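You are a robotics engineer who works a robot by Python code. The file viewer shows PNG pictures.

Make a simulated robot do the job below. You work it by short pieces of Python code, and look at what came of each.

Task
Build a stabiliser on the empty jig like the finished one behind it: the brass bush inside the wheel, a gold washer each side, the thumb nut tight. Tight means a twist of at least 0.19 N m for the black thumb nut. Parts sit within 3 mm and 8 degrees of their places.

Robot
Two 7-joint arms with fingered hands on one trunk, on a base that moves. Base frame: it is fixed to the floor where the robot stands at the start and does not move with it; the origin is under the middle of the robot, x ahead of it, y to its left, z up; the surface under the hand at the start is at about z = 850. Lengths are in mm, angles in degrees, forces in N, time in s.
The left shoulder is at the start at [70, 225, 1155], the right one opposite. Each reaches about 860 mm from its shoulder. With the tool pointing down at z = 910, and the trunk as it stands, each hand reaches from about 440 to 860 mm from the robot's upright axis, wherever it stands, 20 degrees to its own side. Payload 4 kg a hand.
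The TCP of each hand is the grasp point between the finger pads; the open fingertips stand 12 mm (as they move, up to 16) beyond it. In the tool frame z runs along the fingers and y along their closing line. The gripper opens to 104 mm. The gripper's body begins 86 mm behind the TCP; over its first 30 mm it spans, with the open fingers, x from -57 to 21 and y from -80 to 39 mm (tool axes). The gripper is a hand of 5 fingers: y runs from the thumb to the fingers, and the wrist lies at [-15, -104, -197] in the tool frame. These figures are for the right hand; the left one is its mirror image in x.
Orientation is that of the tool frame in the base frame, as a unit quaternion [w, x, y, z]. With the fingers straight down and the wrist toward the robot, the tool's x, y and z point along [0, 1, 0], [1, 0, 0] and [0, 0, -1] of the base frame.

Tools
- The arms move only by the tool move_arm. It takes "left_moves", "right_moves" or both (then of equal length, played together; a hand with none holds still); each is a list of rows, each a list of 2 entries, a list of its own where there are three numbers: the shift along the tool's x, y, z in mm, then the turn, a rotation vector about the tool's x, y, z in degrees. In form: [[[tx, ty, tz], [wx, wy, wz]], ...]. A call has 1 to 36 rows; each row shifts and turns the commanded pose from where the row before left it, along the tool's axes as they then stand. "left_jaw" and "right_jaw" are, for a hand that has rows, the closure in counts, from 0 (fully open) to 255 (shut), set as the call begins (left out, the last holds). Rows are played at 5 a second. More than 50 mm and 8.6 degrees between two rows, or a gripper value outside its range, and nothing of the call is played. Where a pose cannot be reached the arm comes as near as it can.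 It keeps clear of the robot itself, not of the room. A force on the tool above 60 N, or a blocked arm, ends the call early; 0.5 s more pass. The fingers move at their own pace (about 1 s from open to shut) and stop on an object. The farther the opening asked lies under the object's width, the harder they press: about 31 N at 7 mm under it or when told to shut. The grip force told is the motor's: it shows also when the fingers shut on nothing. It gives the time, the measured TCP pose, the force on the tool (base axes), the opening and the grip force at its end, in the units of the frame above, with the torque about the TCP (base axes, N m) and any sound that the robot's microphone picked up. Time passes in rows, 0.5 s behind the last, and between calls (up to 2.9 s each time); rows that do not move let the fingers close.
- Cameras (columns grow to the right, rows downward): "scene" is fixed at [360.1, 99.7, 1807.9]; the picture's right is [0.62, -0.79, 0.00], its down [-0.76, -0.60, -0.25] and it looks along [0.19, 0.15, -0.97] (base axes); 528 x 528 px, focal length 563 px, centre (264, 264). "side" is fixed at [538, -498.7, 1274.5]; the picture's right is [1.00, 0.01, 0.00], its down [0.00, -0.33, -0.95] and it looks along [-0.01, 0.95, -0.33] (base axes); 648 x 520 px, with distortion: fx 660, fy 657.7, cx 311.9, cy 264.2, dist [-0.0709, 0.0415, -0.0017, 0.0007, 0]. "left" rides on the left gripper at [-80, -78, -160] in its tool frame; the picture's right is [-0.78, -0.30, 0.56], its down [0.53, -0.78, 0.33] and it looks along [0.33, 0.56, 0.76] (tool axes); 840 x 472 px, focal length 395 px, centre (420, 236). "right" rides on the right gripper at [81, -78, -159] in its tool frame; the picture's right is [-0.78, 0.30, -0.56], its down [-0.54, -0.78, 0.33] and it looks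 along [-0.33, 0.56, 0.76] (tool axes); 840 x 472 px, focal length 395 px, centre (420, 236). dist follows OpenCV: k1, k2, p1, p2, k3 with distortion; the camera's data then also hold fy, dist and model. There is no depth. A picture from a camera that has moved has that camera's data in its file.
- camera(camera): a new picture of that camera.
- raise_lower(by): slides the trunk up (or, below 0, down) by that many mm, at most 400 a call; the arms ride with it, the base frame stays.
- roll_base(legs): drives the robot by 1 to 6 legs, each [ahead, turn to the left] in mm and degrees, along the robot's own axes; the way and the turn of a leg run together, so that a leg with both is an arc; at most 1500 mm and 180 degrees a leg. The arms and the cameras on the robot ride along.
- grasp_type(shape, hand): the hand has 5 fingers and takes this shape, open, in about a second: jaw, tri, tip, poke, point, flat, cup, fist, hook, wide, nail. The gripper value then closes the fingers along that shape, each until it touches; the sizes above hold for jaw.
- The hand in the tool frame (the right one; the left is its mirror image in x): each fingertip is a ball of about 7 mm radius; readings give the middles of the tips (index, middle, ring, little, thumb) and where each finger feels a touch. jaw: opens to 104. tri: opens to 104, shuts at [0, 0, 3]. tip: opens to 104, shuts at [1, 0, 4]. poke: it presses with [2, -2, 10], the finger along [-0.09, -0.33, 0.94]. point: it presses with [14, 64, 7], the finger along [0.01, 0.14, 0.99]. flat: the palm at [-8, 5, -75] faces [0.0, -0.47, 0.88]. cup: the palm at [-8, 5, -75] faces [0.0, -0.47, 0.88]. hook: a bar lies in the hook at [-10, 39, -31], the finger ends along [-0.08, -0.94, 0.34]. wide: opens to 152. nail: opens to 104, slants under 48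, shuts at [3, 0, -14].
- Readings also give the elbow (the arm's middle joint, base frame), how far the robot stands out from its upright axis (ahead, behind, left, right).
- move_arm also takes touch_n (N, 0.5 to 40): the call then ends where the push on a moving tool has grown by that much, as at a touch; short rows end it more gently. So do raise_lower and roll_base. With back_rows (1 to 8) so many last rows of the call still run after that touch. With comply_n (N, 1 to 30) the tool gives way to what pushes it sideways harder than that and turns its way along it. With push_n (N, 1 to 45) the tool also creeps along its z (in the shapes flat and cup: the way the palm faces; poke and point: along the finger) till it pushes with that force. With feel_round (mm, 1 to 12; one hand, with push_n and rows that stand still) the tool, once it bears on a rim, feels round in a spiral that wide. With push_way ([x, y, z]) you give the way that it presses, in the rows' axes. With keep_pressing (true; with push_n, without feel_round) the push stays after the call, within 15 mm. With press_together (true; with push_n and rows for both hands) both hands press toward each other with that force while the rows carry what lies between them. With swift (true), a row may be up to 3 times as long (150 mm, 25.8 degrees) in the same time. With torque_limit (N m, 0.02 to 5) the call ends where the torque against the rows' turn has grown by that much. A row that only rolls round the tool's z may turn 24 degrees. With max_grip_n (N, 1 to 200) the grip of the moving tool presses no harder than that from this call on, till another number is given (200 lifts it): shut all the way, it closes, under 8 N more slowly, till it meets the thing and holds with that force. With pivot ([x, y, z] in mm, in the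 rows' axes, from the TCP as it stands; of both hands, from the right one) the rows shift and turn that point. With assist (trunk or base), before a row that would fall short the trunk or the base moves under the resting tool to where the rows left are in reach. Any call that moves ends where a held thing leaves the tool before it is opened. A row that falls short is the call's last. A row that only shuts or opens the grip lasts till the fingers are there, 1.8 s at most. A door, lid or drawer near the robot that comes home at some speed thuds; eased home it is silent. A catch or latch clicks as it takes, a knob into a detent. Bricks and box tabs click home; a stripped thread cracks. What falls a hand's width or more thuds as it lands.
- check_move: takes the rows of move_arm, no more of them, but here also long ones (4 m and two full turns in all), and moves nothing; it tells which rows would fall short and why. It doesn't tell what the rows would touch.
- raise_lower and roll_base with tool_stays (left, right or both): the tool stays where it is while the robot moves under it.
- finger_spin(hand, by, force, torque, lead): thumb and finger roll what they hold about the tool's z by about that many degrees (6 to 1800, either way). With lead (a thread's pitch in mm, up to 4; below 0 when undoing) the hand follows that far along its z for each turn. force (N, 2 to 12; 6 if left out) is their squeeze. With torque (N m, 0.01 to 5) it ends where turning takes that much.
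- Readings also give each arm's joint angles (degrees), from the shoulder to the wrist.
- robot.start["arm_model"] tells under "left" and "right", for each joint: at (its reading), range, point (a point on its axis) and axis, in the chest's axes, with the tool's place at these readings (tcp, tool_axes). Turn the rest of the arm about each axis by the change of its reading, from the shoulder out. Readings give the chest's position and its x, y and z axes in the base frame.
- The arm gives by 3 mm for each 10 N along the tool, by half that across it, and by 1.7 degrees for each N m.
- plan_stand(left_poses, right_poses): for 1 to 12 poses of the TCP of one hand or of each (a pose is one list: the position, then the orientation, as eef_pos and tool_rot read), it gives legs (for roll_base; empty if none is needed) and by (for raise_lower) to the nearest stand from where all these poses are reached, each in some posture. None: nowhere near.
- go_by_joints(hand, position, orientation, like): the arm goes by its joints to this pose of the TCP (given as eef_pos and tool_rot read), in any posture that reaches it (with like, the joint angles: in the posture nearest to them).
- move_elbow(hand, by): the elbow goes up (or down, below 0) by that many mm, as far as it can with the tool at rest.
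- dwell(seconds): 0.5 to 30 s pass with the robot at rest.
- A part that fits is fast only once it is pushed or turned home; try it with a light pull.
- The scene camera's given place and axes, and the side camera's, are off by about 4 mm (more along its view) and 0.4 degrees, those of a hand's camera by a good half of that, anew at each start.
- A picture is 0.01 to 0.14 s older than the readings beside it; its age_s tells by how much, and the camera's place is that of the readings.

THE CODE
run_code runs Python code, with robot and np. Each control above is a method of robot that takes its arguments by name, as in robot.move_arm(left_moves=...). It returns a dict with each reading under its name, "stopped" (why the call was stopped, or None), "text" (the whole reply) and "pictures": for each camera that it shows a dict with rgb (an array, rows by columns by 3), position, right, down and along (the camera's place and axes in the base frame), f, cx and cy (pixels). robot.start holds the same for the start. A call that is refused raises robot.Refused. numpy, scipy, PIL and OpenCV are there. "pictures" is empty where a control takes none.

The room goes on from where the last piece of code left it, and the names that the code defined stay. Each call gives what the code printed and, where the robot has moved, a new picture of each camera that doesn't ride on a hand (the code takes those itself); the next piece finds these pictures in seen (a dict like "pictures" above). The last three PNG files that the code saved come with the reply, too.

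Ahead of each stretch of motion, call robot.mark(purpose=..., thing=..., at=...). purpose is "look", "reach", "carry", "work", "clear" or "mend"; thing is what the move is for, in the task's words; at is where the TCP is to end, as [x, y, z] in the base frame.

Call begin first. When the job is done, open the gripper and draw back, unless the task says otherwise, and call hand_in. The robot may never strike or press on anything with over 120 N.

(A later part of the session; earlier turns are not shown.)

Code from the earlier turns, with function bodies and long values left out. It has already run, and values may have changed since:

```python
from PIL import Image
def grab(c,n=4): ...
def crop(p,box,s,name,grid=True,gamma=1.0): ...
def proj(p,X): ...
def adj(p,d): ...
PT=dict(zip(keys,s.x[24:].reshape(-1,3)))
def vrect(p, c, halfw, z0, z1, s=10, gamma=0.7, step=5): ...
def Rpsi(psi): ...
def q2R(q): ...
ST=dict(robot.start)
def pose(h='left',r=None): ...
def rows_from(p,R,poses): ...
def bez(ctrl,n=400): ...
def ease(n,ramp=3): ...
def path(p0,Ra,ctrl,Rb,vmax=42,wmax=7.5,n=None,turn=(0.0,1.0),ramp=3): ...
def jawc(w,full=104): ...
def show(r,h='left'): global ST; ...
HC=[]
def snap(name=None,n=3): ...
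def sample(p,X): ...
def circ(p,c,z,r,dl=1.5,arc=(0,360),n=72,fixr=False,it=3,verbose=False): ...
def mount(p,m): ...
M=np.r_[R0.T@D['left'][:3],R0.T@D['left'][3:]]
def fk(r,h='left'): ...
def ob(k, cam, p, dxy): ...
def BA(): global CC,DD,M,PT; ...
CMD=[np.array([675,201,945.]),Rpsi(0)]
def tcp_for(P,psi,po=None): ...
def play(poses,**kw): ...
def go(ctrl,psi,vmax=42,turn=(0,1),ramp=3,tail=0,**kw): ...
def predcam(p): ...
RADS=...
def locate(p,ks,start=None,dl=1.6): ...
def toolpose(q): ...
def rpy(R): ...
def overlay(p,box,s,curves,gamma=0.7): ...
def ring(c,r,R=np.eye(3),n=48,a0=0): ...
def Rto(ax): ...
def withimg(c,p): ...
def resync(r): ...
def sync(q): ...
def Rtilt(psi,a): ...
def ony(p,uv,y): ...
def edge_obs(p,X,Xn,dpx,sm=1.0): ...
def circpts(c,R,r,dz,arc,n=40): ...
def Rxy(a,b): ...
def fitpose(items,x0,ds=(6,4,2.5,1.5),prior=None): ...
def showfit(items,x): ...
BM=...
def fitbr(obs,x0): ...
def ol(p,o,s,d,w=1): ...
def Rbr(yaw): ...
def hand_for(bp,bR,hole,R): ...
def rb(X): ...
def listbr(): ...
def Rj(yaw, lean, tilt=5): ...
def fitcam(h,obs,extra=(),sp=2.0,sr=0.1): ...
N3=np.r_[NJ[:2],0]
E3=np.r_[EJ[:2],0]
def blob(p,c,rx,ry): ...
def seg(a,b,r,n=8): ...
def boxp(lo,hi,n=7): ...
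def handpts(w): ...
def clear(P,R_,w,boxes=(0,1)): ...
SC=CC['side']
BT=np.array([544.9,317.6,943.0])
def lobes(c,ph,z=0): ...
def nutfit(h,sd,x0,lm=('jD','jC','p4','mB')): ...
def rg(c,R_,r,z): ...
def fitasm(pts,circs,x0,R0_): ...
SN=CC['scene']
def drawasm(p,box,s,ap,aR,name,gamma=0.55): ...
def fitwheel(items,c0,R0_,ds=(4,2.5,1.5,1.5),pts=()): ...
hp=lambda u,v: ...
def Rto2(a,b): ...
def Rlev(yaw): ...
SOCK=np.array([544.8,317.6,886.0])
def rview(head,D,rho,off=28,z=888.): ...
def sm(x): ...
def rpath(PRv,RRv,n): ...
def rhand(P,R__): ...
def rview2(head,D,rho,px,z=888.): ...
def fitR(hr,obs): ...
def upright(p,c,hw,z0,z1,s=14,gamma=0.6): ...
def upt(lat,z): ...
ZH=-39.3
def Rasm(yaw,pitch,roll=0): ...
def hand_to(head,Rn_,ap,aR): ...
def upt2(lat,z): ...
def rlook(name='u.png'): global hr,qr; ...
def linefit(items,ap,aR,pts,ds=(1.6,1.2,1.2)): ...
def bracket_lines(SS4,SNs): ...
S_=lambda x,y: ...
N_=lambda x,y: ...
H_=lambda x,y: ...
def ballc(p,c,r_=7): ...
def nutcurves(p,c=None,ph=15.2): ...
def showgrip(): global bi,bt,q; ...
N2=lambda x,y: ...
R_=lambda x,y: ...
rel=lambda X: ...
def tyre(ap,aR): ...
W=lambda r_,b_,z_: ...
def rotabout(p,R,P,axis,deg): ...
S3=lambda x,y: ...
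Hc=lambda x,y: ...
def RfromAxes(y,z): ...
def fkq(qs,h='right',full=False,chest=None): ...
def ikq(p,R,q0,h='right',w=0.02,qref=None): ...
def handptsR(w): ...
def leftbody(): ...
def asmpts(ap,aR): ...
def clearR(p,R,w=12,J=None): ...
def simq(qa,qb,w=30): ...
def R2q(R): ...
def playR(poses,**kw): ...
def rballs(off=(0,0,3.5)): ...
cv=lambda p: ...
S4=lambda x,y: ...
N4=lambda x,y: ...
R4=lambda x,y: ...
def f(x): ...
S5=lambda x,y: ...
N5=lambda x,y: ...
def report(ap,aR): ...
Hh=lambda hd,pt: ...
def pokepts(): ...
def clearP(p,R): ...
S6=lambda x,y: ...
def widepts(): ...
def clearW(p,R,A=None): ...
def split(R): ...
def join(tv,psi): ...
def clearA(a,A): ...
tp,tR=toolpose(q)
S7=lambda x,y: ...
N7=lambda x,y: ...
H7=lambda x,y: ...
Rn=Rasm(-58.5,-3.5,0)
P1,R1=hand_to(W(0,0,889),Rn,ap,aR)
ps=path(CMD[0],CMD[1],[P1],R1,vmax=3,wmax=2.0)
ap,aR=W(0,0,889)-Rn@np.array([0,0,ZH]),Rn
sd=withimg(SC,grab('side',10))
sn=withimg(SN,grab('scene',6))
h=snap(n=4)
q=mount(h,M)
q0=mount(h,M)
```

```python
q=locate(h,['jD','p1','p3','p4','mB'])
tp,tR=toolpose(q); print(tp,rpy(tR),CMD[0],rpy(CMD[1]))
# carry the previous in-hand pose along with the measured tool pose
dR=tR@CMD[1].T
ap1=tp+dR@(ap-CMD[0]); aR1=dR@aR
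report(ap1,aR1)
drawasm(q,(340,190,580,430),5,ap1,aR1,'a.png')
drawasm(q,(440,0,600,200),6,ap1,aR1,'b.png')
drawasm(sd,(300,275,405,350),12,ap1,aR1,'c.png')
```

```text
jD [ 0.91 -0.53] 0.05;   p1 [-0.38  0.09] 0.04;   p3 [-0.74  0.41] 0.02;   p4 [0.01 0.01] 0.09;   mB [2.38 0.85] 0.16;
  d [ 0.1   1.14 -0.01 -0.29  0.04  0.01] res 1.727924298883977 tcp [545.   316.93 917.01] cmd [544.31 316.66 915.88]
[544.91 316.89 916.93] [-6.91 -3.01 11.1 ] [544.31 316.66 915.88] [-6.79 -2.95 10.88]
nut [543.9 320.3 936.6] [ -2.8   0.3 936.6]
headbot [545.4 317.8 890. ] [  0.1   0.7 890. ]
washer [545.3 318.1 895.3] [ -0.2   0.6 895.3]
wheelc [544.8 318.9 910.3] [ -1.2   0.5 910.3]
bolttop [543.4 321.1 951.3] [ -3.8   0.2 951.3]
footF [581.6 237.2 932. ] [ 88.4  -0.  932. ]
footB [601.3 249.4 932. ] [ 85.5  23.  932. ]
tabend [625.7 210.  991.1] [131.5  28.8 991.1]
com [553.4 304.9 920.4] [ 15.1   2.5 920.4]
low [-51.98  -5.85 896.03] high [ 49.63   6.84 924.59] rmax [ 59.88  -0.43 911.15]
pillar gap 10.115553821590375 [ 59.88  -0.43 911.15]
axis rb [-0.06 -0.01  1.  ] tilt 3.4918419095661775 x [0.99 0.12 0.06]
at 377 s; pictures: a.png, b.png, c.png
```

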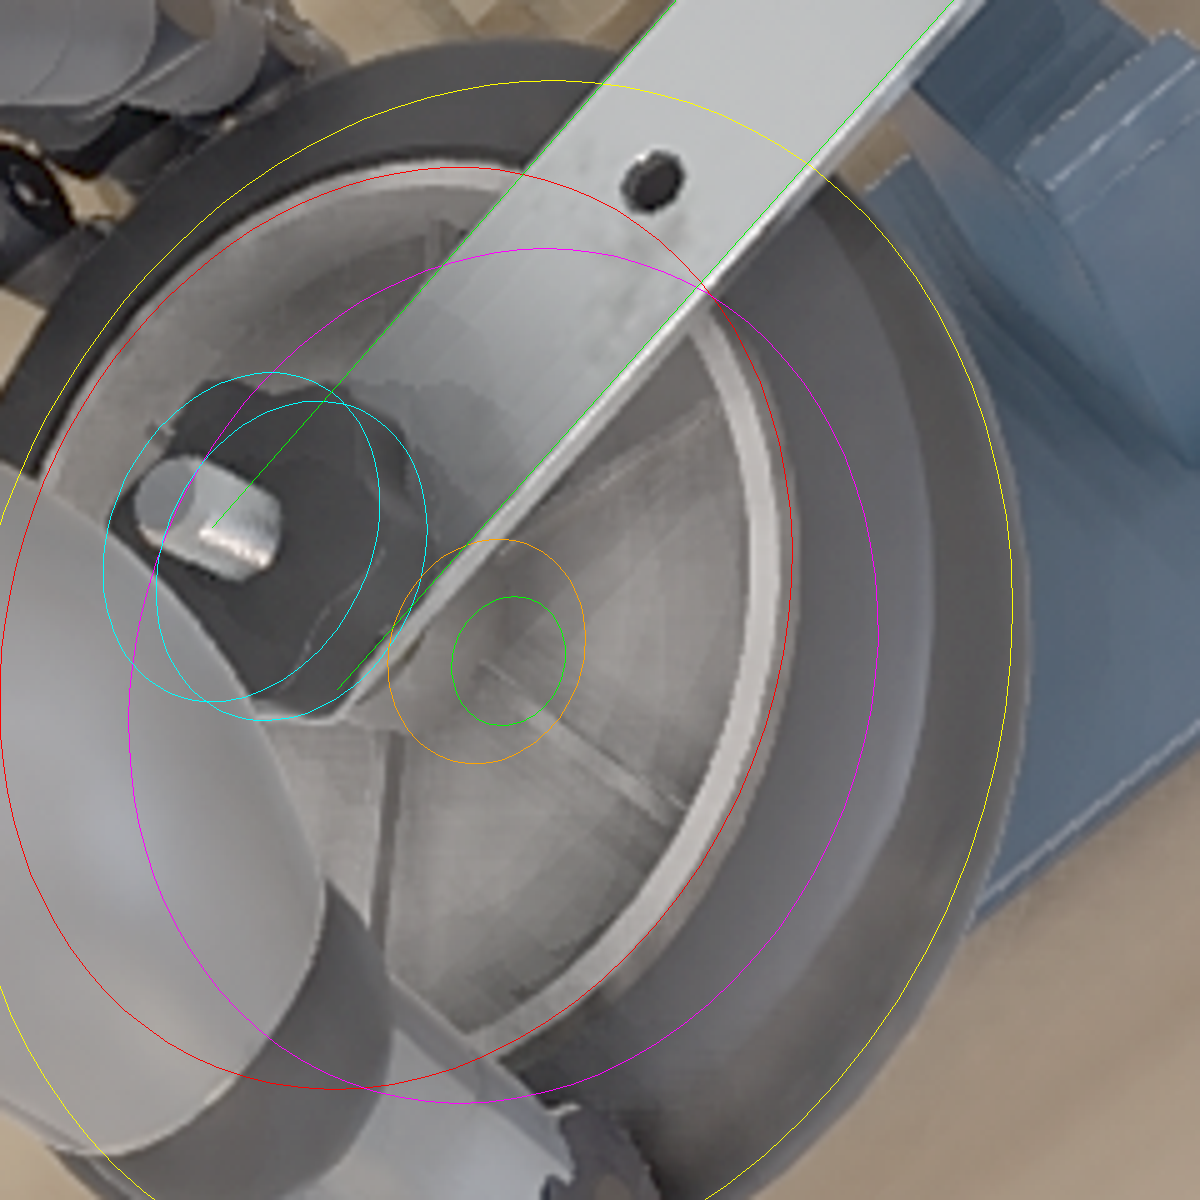

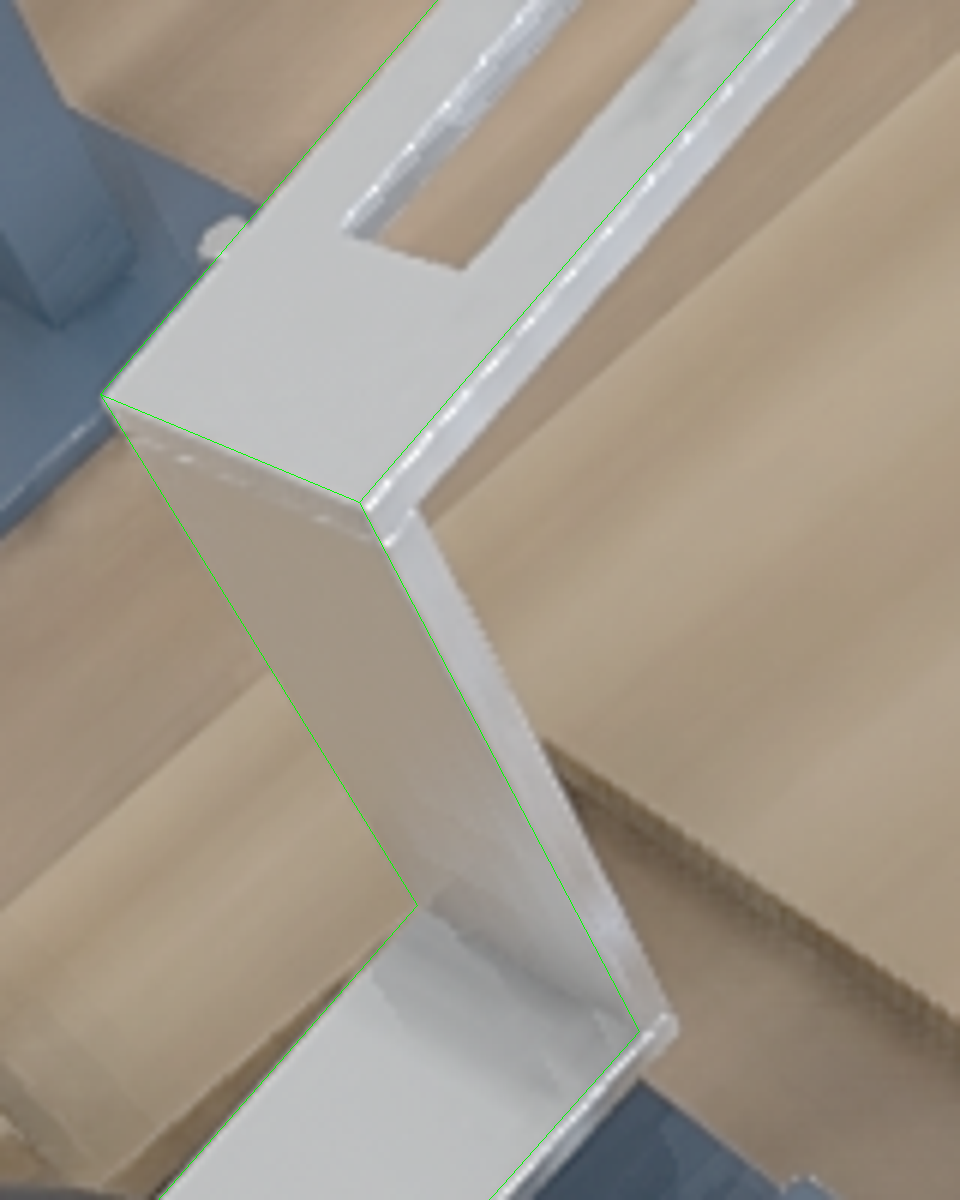

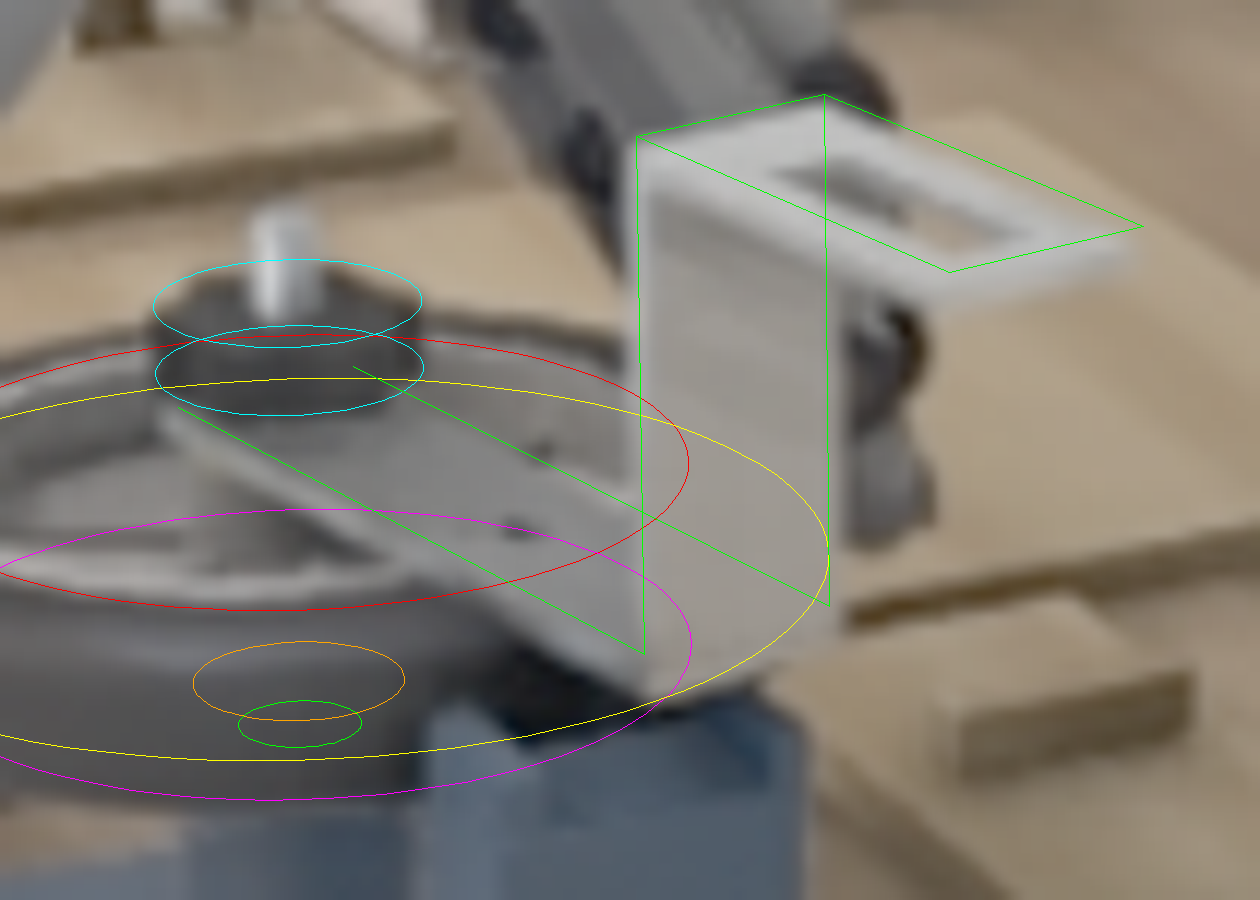

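```python
h0=HC[-2]
for hh in (h0,h):
    qq=locate(hh,['jD','p1','p3','p4','mB'])
    qq=locate(hh,['jD','p1','p3','p4','mB'],start=qq)
    print(toolpose(qq)[0],rpy(toolpose(qq)[1]),{k:np.round(proj(qq,PT[k])-v,2) for k,v in qq['obs'].items()})
    print('   mount tool',toolpose(mount(hh,M))[0],rpy(toolpose(mount(hh,M))[1]))
ims=[]
for k in ['jD','p1','p3','p4','mB','mcap']:
    uv=proj(qq,PT[k]); b=(int(uv[0])-14,int(uv[1])-14,int(uv[0])+14,int(uv[1])+14)
    im=overlay(qq,b,12,[(rg(PT[k],np.eye(3),RADS.get(k,6.7),0),'red')],gamma=0.7); ims.append(im)
S=Image.new('RGB',(336*3,336*2))
for i,im in enumerate(ims): S.paste(im,((i%3)*336,(i//3)*336))
S.save('a.png')
```

```text
   jD [0.39 0.51] 0.06;   p1 [0.71 0.03] 0.06;   p3 [1.14 0.04] 0.08;   p4 [1.2  0.57] 0.12;   mB [0.47 1.07] 0.12;
  d [-0.15 -0.65 -1.07  0.06 -0.02 -0.07] res 0.7233862901608745 tcp [543.21 315.37 922.36] cmd [544.31 316.66 915.88]
   jD [-0.11  0.08] 0.06;   p1 [ 0.02 -0.08] 0.06;   p3 [ 0.03 -0.04] 0.09;   p4 [0.28 0.24] 0.12;   mB [-0.46 -0.2 ] 0.11;
  d [-0.14 -0.67 -1.08  0.06 -0.02 -0.06] res 0.6755954524711569 tcp [543.22 315.35 922.34] cmd [544.31 316.66 915.88]
[541.73 317.98 922.96] [-2.82 -0.13  5.1 ] {'jD': array([ 0.05, -0.22]), 'p1': array([-0.14,  0.12]), 'p3': array([-0.03,  0.07]), 'p4': array([0.68, 0.1 ]), 'mB': array([-0.22, -0.23])}
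   mount tool [541.72 318.57 923.93] [-2.88 -0.1   5.16]
   jD [ 0.91 -0.53] 0.05;   p1 [-0.38  0.09] 0.04;   p3 [-0.74  0.41] 0.02;   p4 [0.01 0.01] 0.09;   mB [2.38 0.85] 0.16;
  d [ 0.1   1.14 -0.01 -0.29  0.04  0.01] res 1.727924298883977 tcp [545.   316.93 917.01] cmd [544.31 316.66 915.88]
   jD [ 0.87 -0.53] 0.05;   p1 [-0.25  0.02] 0.04;   p3 [-0.4   0.31] 0.02;   p4 [0.11 0.06] 0.1;   mB [1.12 0.31] 0.12;
  d [ 0.11  1.15 -0.01 -0.3   0.04  0.01] res 1.7560307309207703 tcp [545.01 316.94 917.01] cmd [544.31 316.66 915.88]
[544.93 316.89 916.93] [-6.92 -3.01 11.1 ] {'jD': array([-0.41,  1.76]), 'p1': array([-0.28, -0.41]), 'p3': array([ 0.23, -0.67]), 'p4': array([0.19, 0.12]), 'mB': array([0.28, 0.71])}
   mount tool [544.94 316.57 917.4 ] [-6.63 -3.1  11.08]
at 377 s; pictures: a.png
```

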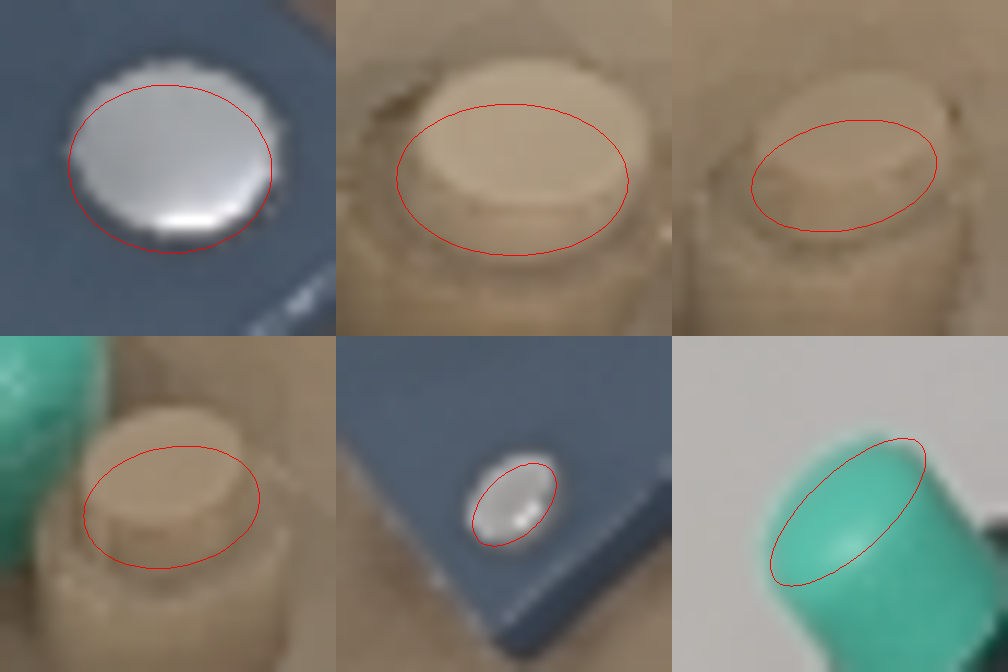

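```python
obs=[]
for k,c in dict(jD=(173,147),p1=(196,132),p3=(181,126),p4=(163,127),mB=(177,157)).items():
    uv=proj(qq,PT[k]); obs.append((PT[k],np.array([int(uv[0])-14+c[0]/12-0.5,int(uv[1])-14+c[1]/12-0.5])))
q=fitcam(h,obs)
q=locate(h,['jD','p1','p3','p4','mB'],start=q,dl=1.0)
tp,tR=toolpose(q); print(tp,rpy(tR),CMD[0],rpy(CMD[1]))
dR=tR@CMD[1].T
ap1=tp+dR@(ap-CMD[0]); aR1=dR@aR
report(ap1,aR1)
drawasm(sd,(300,275,405,350),12,ap1,aR1,'c.png')
drawasm(sn,(190,195,330,285),9,ap1,aR1,'b.png')
```

```text
d [-0.57  0.19 -2.47  0.02  0.   -0.02] res [-0.1 -0.5 -0.4  0.2  0.1 -0.2  0.9  0.3 -0.2  0.1]
   jD [-0.63 -0.1 ] 0.06;   p1 [-0.4  -0.13] 0.1;   p3 [-0.59  0.21] 0.11;   p4 [-0.08  0.61] 0.11;   mB [-1.23 -0.57] 0.11;
  d [-0.32  0.34 -1.97  0.04 -0.01 -0.06] res 1.5609512022095942 tcp [544.58 316.13 915.05] cmd [544.31 316.66 915.88]
[544.72 316.93 915.49] [-6.59 -3.12 11.01] [544.31 316.66 915.88] [-6.79 -2.95 10.88]
nut [543.7 320.2 935.1] [ -2.9   0.1 935.1]
headbot [545.3 318.  888.6] [ -0.1   0.6 888.6]
washer [545.1 318.2 893.9] [ -0.5   0.5 893.9]
wheelc [544.6 319.  908.9] [ -1.3   0.4 908.9]
bolttop [543.2 320.9 949.9] [ -3.7  -0.1 949.9]
footF [581.3 237.1 930.1] [ 88.3  -0.3 930.1]
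footB [601.  249.3 930.2] [ 85.5  22.7 930.2]
tabend [625.3 209.5 989.1] [131.8  28.2 989.1]
com [553.2 304.9 918.9] [ 15.    2.3 918.9]
low [-51.64  -9.46 894.83] high [ 48.98  10.18 922.94] rmax [ 59.74  -0.65 909.41]
pillar gap 10.262845201456706 [ 59.74  -0.65 909.41]
axis rb [-0.06 -0.01  1.  ] tilt 3.227557372330343 x [0.99 0.12 0.06]
at 377 s; pictures: c.png, b.png
```

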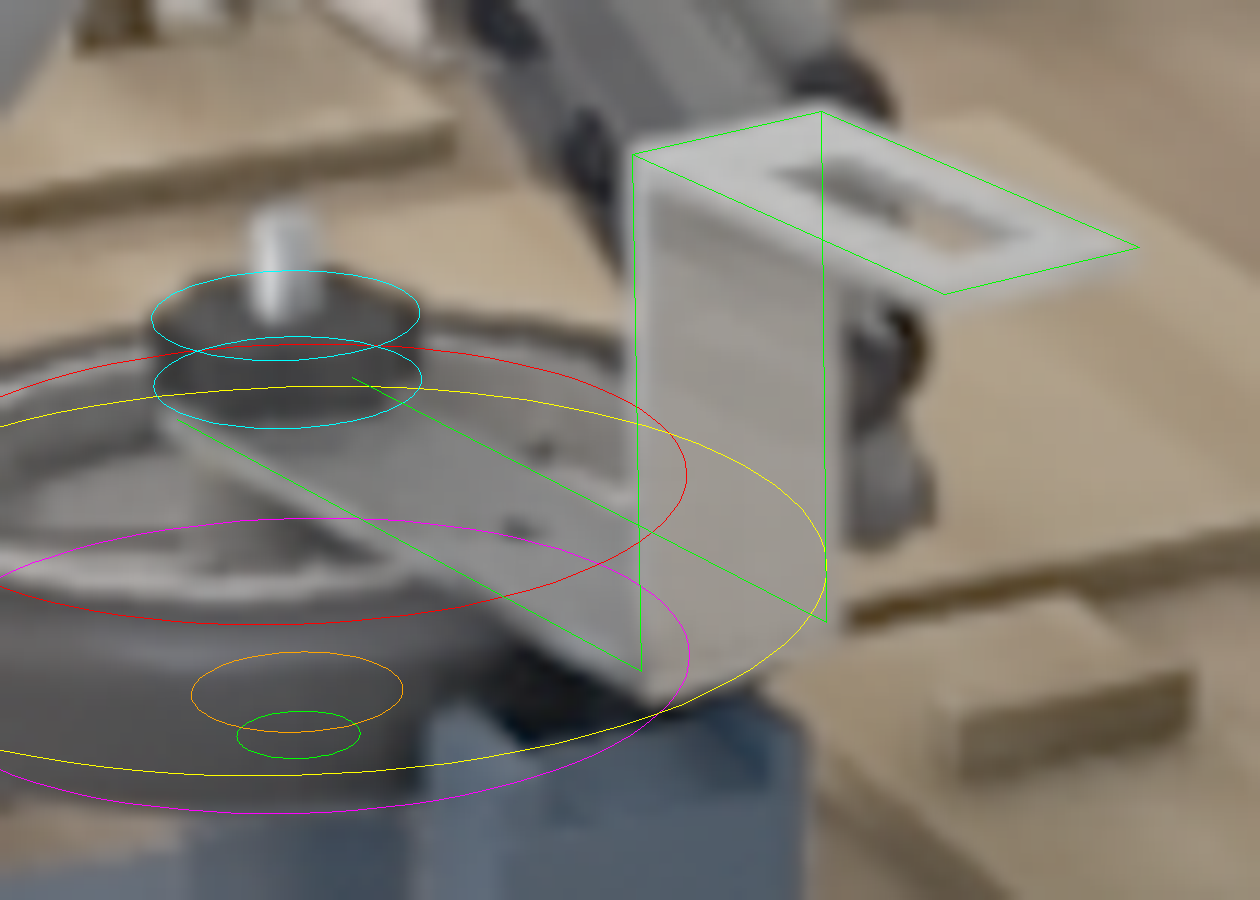

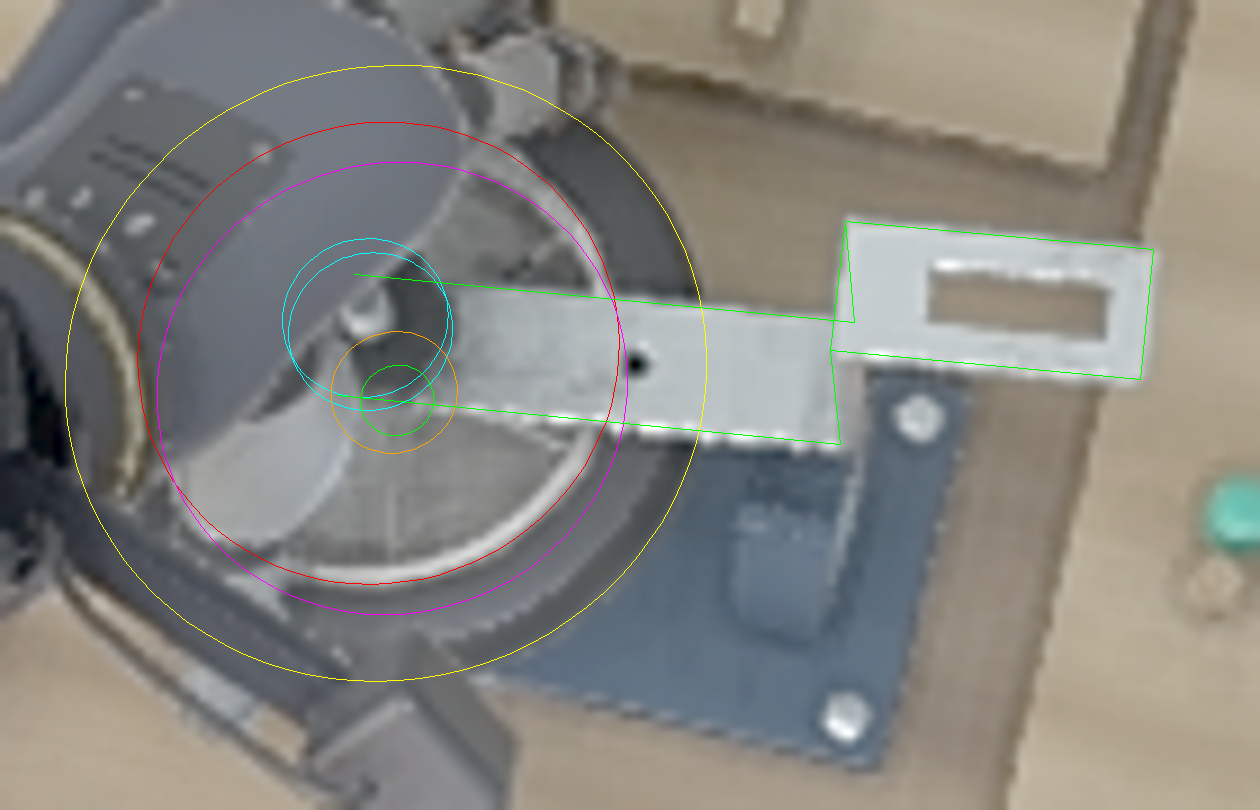

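```python
CMD[0],CMD[1]=tp.copy(),tR.copy(); ap,aR=ap1,aR1
f0=fk(ST)[0].copy()
P=CMD[0]-0.4*N3+0.2*E3
ps=[(P+np.array([0,0,-0.9*(i+1)]),CMD[1]) for i in range(8)]
r=play(ps,touch_n=3.0)
print(fk(r)[0]-f0); print(r['text'])
sd=withimg(SC,grab('side',10)); sn=withimg(SN,grab('scene',6)); h=snap(n=4)
d=fk(r)[0]-f0
drawasm(sd,(300,275,405,350),12,ap+d,aR,'c.png')
report(ap+d,aR)
```

```text
t 378.4 stop None | pos [546.5 315.9 911.2] rpy [-6.59 -3.19 11.16] F [1.7, 0.5, -1.0] T [0.11, 0.01, -0.02] w 107.5 gf 30.0
    left_fingertips: [[-6.9, 64.0, -0.6], [11.0, 63.2, 2.9], [26.3, 58.7, 0.1], [42.8, 53.0, -16.8], [-1.0, -69.4, -1.8]]
    left_touch: [[-7.5, 57.5, -9.3], [10.2, 58.9, 2.5], [25.9, 54.2, 0.4], -, [-2.4, -60.9, -10.9]]
    left joints allow a turn about the tool's z of: [30.0, -120.0]
   cmd [544.44 316.59 908.29] fk [545.31 315.81 910.79]
[-0.01 -0.13 -5.27]
t: 378.4
left_eef_pos: [546.5, 315.9, 911.2]
left_tool_rot: [0.062, 0.635, 0.77, -0.015]
left_force: [1.7, 0.5, -1.0]
left_ft_torque: [0.11, 0.01, -0.02]
left_grip_width: 107.5
left_grip_force: 30.0
left_shape: wide
left_fingertips: [[-6.9, 64.0, -0.6], [11.0, 63.2, 2.9], [26.3, 58.7, 0.1], [42.8, 53.0, -16.8], [-1.0, -69.4, -1.8]]
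left_touch: [[-7.5, 57.5, -9.3], [10.2, 58.9, 2.5], [25.9, 54.2, 0.4], -, [-2.4, -60.9, -10.9]]
left_joint angles: [97.7, 70.1, -111.9, 115.3, 48.3, -52.5, 75.7]
left_elbow: [202.9, 528.9, 1178.0]
right_eef_pos: [464.1, -50.1, 1039.0]
right_tool_rot: [0.814, -0.495, 0.143, -0.267]
right_force: [-0.1, -0.2, -0.1]
right_ft_torque: [-0.03, 0.0, 0.0]
right_grip_width: 0.0
right_grip_force: 0.1
right_shape: poke
right_fingertips: [[1.7, 0.4, 3.1], [-9.2, -3.8, -47.9], [-24.9, -6.9, -55.5], [-36.8, -9.3, -62.0], [6.3, -2.5, -40.7]]
right_joint angles: [71.1, 63.2, -99.0, 134.9, -30.7, -20.3, -82.1]
right_elbow: [225.4, -511.0, 1111.2]
left joints allow a turn about the tool's z of: [30.0, -120.0]
trunk travel left (down, up): [-663.0, 277.0]
robot x, y, heading: [-1.7, 1.5, -0.0]
stands out: [621.0, 270.0, 602.0, 575.0]
chest position: [0.3, 0.5, 1167.2]
chest axes: [[1.0, 0.0, -0.0003], [0.0, 1.0, -0.0002], [0.0003, 0.0002, 1.0]]
nut [543.7 320.1 929.9] [ -2.7   0.  929.9]
headbot [545.3 317.9 883.3] [ -0.    0.5 883.3]
washer [545.1 318.1 888.6] [ -0.3   0.5 888.6]
wheelc [544.6 318.8 903.6] [ -1.2   0.3 903.6]
bolttop [543.2 320.8 944.6] [ -3.6  -0.2 944.6]
footF [581.2 237.  924.8] [ 88.4  -0.4 924.8]
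footB [601.  249.2 924.9] [ 85.6  22.6 924.9]
tabend [625.3 209.4 983.8] [131.9  28.1 983.8]
com [553.2 304.8 913.6] [ 15.1   2.3 913.6]
low [-51.53  -9.52 889.56] high [ 49.09  10.11 917.67] rmax [ 59.85  -0.72 904.15]
pillar gap 10.15379365706044 [ 59.85  -0.72 904.15]
axis rb [-0.06 -0.01  1.  ] tilt 3.227557372330343 x [0.99 0.12 0.06]
at 378 s; pictures: scene, side, c.png
```

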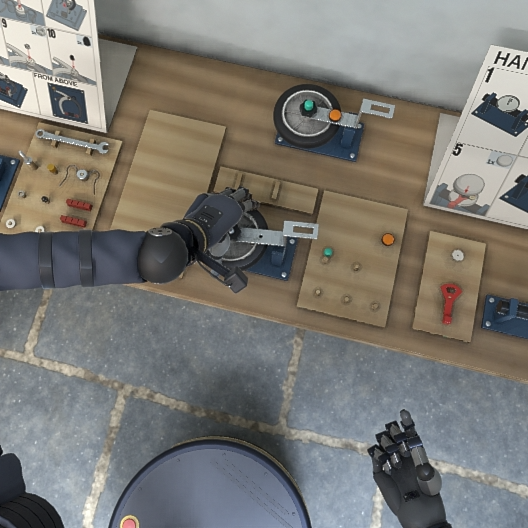

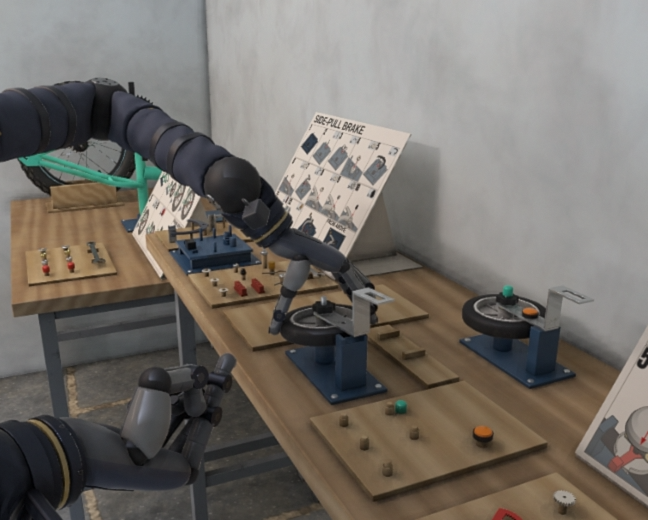

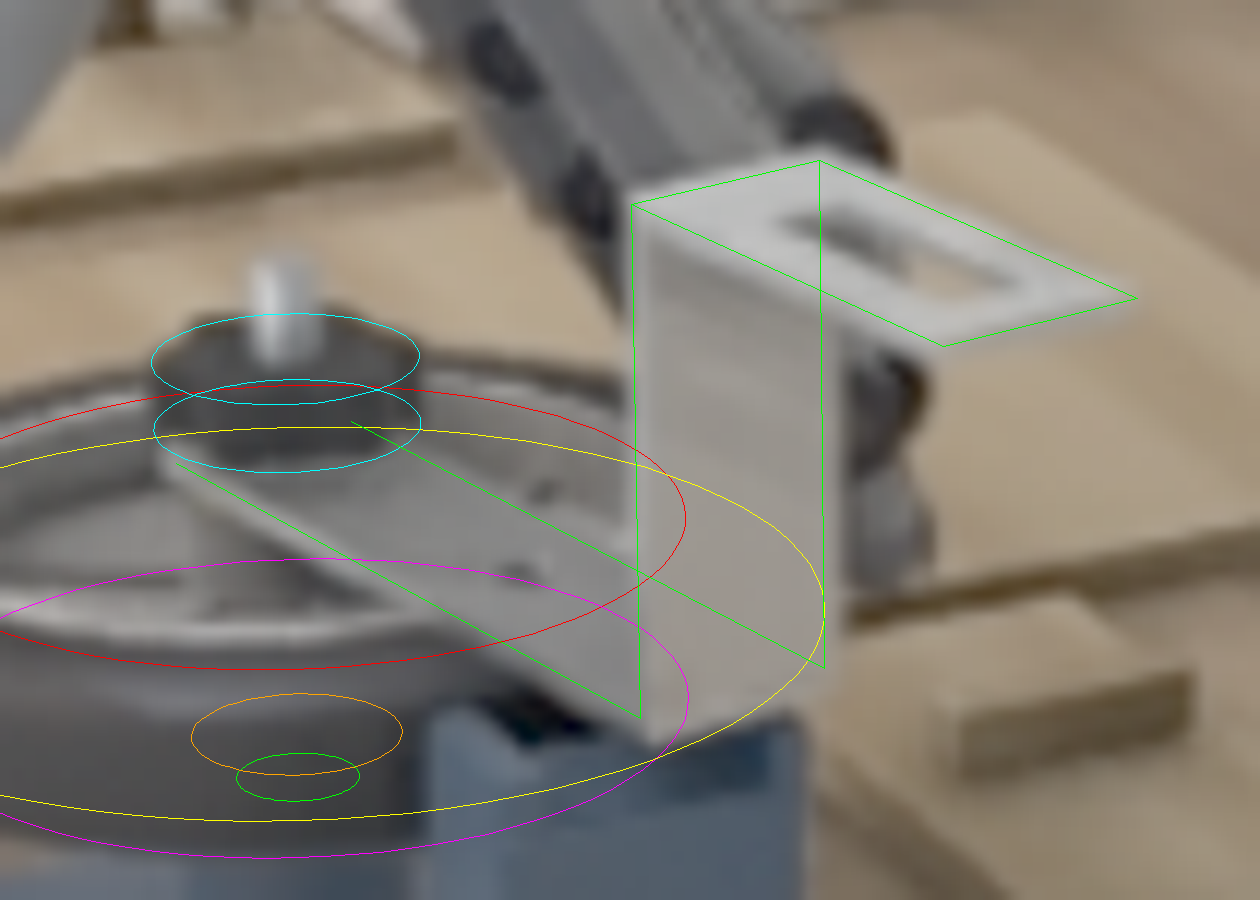

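```python
r=show(robot.dwell(seconds=1.0)); print(fk(r)[0]-f0)
print([l for l in r['text'].split('\n') if 'mean' in l or 'torque' in l])
sd=withimg(SC,grab('side',10)); sn=withimg(SN,grab('scene',6)); h=snap(n=4)
q=locate(h,['jD','p1','p3','p4','mB'],start=adj(mount(h,M),np.array([-0.4,0.3,-2.0,0.03,0,-0.04])),dl=1.0)
ims=[]
for k in ['jD','p1','p3','p4','mB','mcap']:
    uv=proj(q,PT[k]); b=(int(uv[0])-14,int(uv[1])-14,int(uv[0])+14,int(uv[1])+14)
    im=overlay(q,b,12,[(rg(PT[k],np.eye(3),RADS.get(k,6.7),0),'red')],gamma=0.7); ims.append(im)
S=Image.new('RGB',(336*3,336*2))
for i,im in enumerate(ims): S.paste(im,((i%3)*336,(i//3)*336))
S.save('a.png')
tp2,tR2=toolpose(q); print(tp2,rpy(tR2),tp2-tp)
dR=tR2@tR.T; ap2=tp2+dR@(ap-tp); aR2=dR@aR
report(ap2,aR2)
drawasm(q,(340,60,640,430),3,ap2,aR2,'b.png')
drawasm(sd,(300,275,405,350),12,ap2,aR2,'c.png')
```

```text
t 379.4 stop None | pos [546.2 315.7 911.1] rpy [-6.58 -3.2  11.  ] F [1.0, 1.6, 1.0] T [0.05, 0.02, 0.03] w 107.5 gf 30.0
    left_mean force: [1.05, 1.09, -0.11]
    left_fingertips: [[-6.9, 64.0, -0.6], [11.0, 63.2, 2.9], [26.3, 58.7, 0.1], [42.8, 53.0, -16.8], [-1.0, -69.4, -1.8]]
    left_touch: [[-6.5, 58.1, -9.4], [10.2, 58.9, 2.0], [25.7, 54.0, -0.5], -, [-1.5, -60.8, -11.6]]
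[-0.43 -0.81 -5.36]
['left_mean force: [1.05, 1.09, -0.11]', 'left_ft_torque: [0.05, 0.02, 0.03]', 'right_mean force: [0.04, 0.15, 0.18]', 'right_ft_torque: [-0.02, 0.02, 0.01]']
   jD [-1.04  1.2 ] 0.07;   p1 [-0.83  1.69] 0.01;   p3 [0.15 0.14] 0.09;   p4 [-0.48  0.01] 0.06;   mB [-0.88 -0.76] 0.0;
  d [-0.06 -0.99 -1.2   0.05  0.02  0.2 ] res 2.2804453150783104 tcp [544.88 315.7  909.25] cmd [544.44 316.59 908.29]
[544.25 316.22 909.24] [-6.57 -3.08 11.36] [-0.47 -0.71 -6.26]
nut [543.2 319.5 928.9] [ -2.4  -0.7 928.9]
headbot [544.8 317.3 882.4] [  0.3  -0.2 882.4]
washer [544.6 317.5 887.6] [ -0.   -0.2 887.6]
wheelc [544.1 318.2 902.6] [ -0.9  -0.4 902.6]
bolttop [542.7 320.2 943.7] [ -3.2  -0.8 943.7]
footF [581.3 236.6 923.8] [ 88.8  -0.5 923.8]
footB [601.  248.9 923.9] [ 85.8  22.5 923.9]
tabend [625.5 209.3 982.7] [132.1  28.3 982.7]
com [552.8 304.3 912.6] [ 15.4   1.7 912.6]
low [-51.14 -10.51 888.6 ] high [ 49.38   9.75 916.65] rmax [ 60.19  -1.02 903.12]
pillar gap 9.810988938510107 [ 60.19  -1.02 903.12]
axis rb [-0.06 -0.01  1.  ] tilt 2.9319079399084726 x [0.99 0.13 0.06]
at 379 s; pictures: scene, side, a.png, b.png, c.png
```

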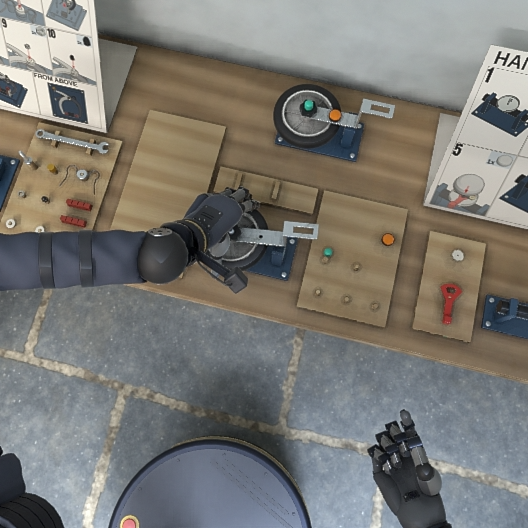

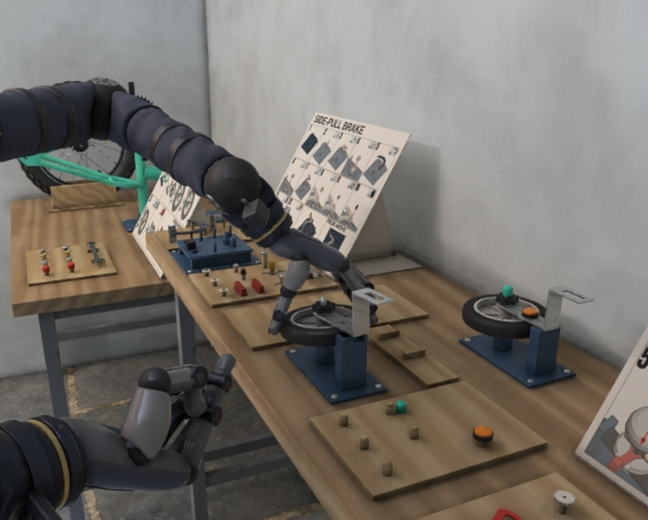

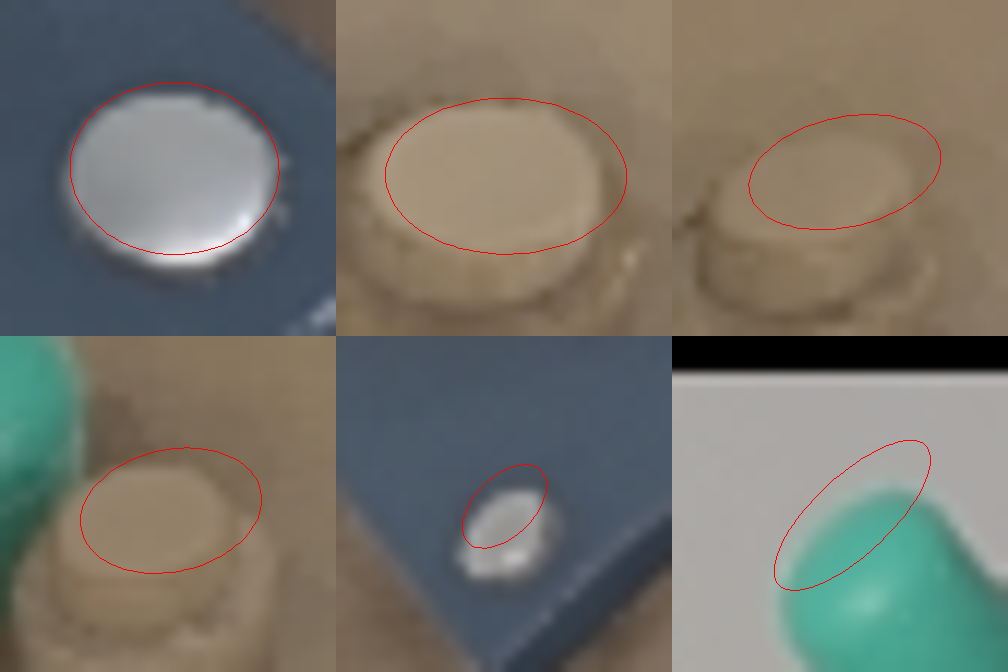

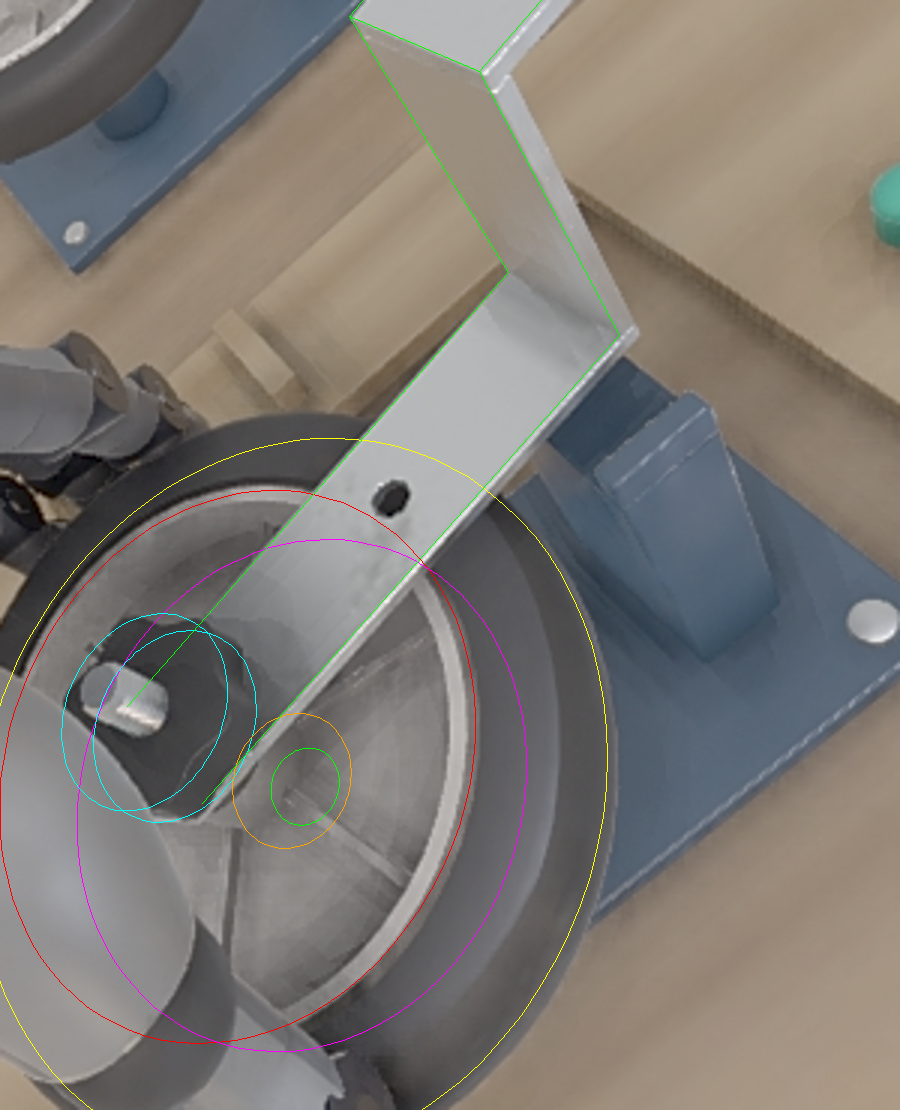

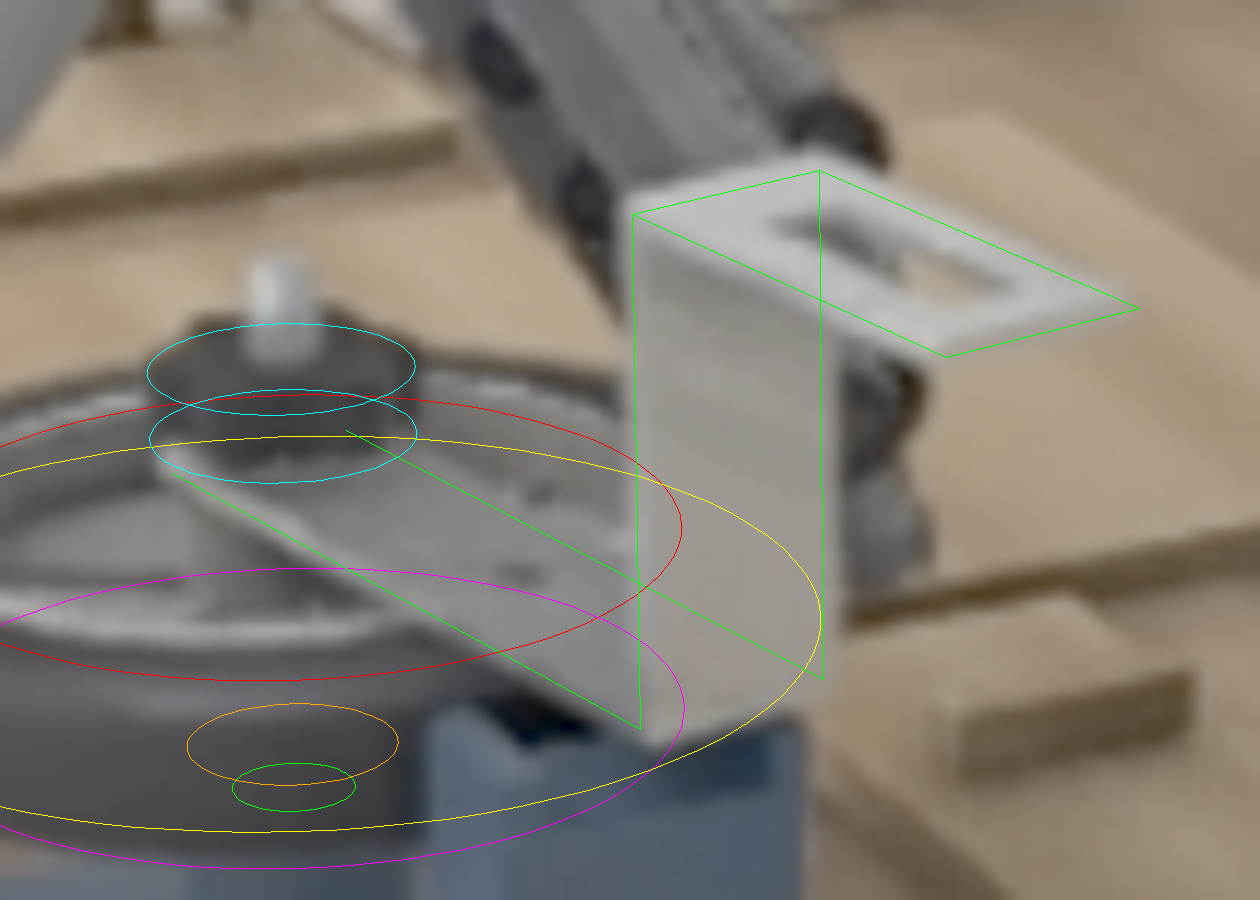

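```python
c=[]
for k,v in list(globals().items()):
    if isinstance(v,dict) and 'rgb' in v and v['rgb'].shape[:2]==(520,648): c.append(k)
print(c)
ims=[]
for k in c:
    im=crop(globals()[k],(305,285,345,320),6,'t.png',grid=False,gamma=0.6)
    from PIL import ImageDraw
    ImageDraw.Draw(im).text((2,2),k,fill=(255,0,0)); ims.append(im)
n=len(ims); S=Image.new('RGB',(240*5,210*((n+4)//5)))
for i,im in enumerate(ims): S.paste(im,((i%5)*240,(i//5)*210))
S.save('a.png')
print(proj(sd,BT),[ (z,np.round(proj(sd,np.array([543,320.5,z])),2)) for z in (942.6,944,945,946,947)])
```

```text
['sd', 'SS', 'S0', 'SC', 'SS4', 'sd2']
[324.85 299.51] [(942.6, array([323.42, 298.97])), (944, array([323.43, 298.  ])), (945, array([323.43, 297.31])), (946, array([323.43, 296.62])), (947, array([323.44, 295.93]))]
at 379 s; pictures: t.png, a.png
```

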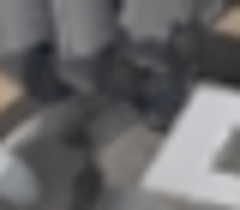

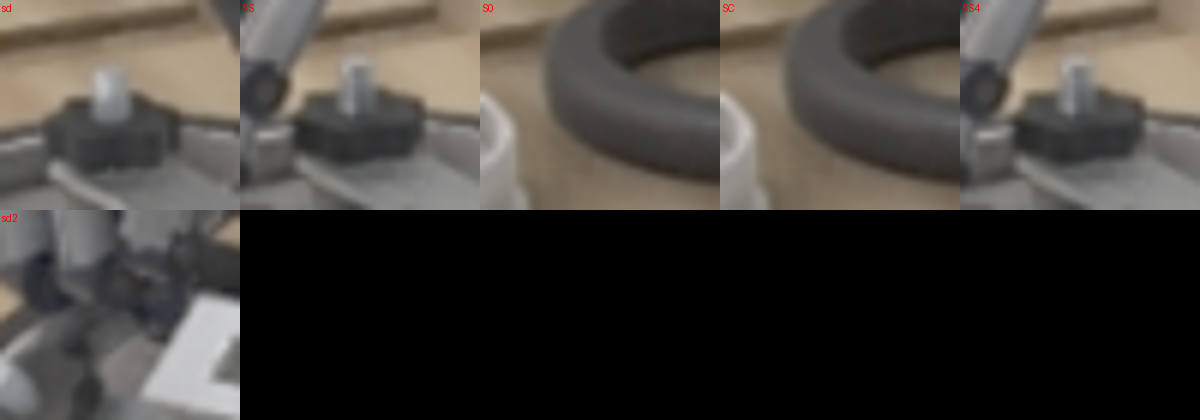

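```python
fr=[snap(n=1) for i in range(4)]
print([ (f.get('age_s'),np.round(f['position'],1)) for f in fr])
h=fr[-1]
q0=adj(mount(h,M),np.array([-0.4,0.3,-2.0,0.03,0,-0.04]))
ims=[]; BX={}
for f in fr[:3]:
  for k in ['jD','p1','p3','mB']:
    uv=proj(q0,PT[k]); b=(int(uv[0])-14,int(uv[1])-14,int(uv[0])+14,int(uv[1])+14); BX[k]=b
    qq=dict(q0); qq['rgb']=f['rgb']
    ims.append(overlay(qq,b,12,[(rg(PT[k],np.eye(3),RADS.get(k,6.7),0),'red')],gamma=0.7))
S=Image.new('RGB',(336*4,336*3))
for i,im in enumerate(ims): S.paste(im,((i%4)*336,(i//4)*336))
S.save('a.png')
```

```text
[(0.042, array([ 472.1,  239.4, 1073.4])), (0.042, array([ 472.1,  239.4, 1073.4])), (0.042, array([ 472.1,  239.4, 1073.4])), (0.042, array([ 472.1,  239.4, 1073.4]))]
at 379 s; pictures: a.png
```

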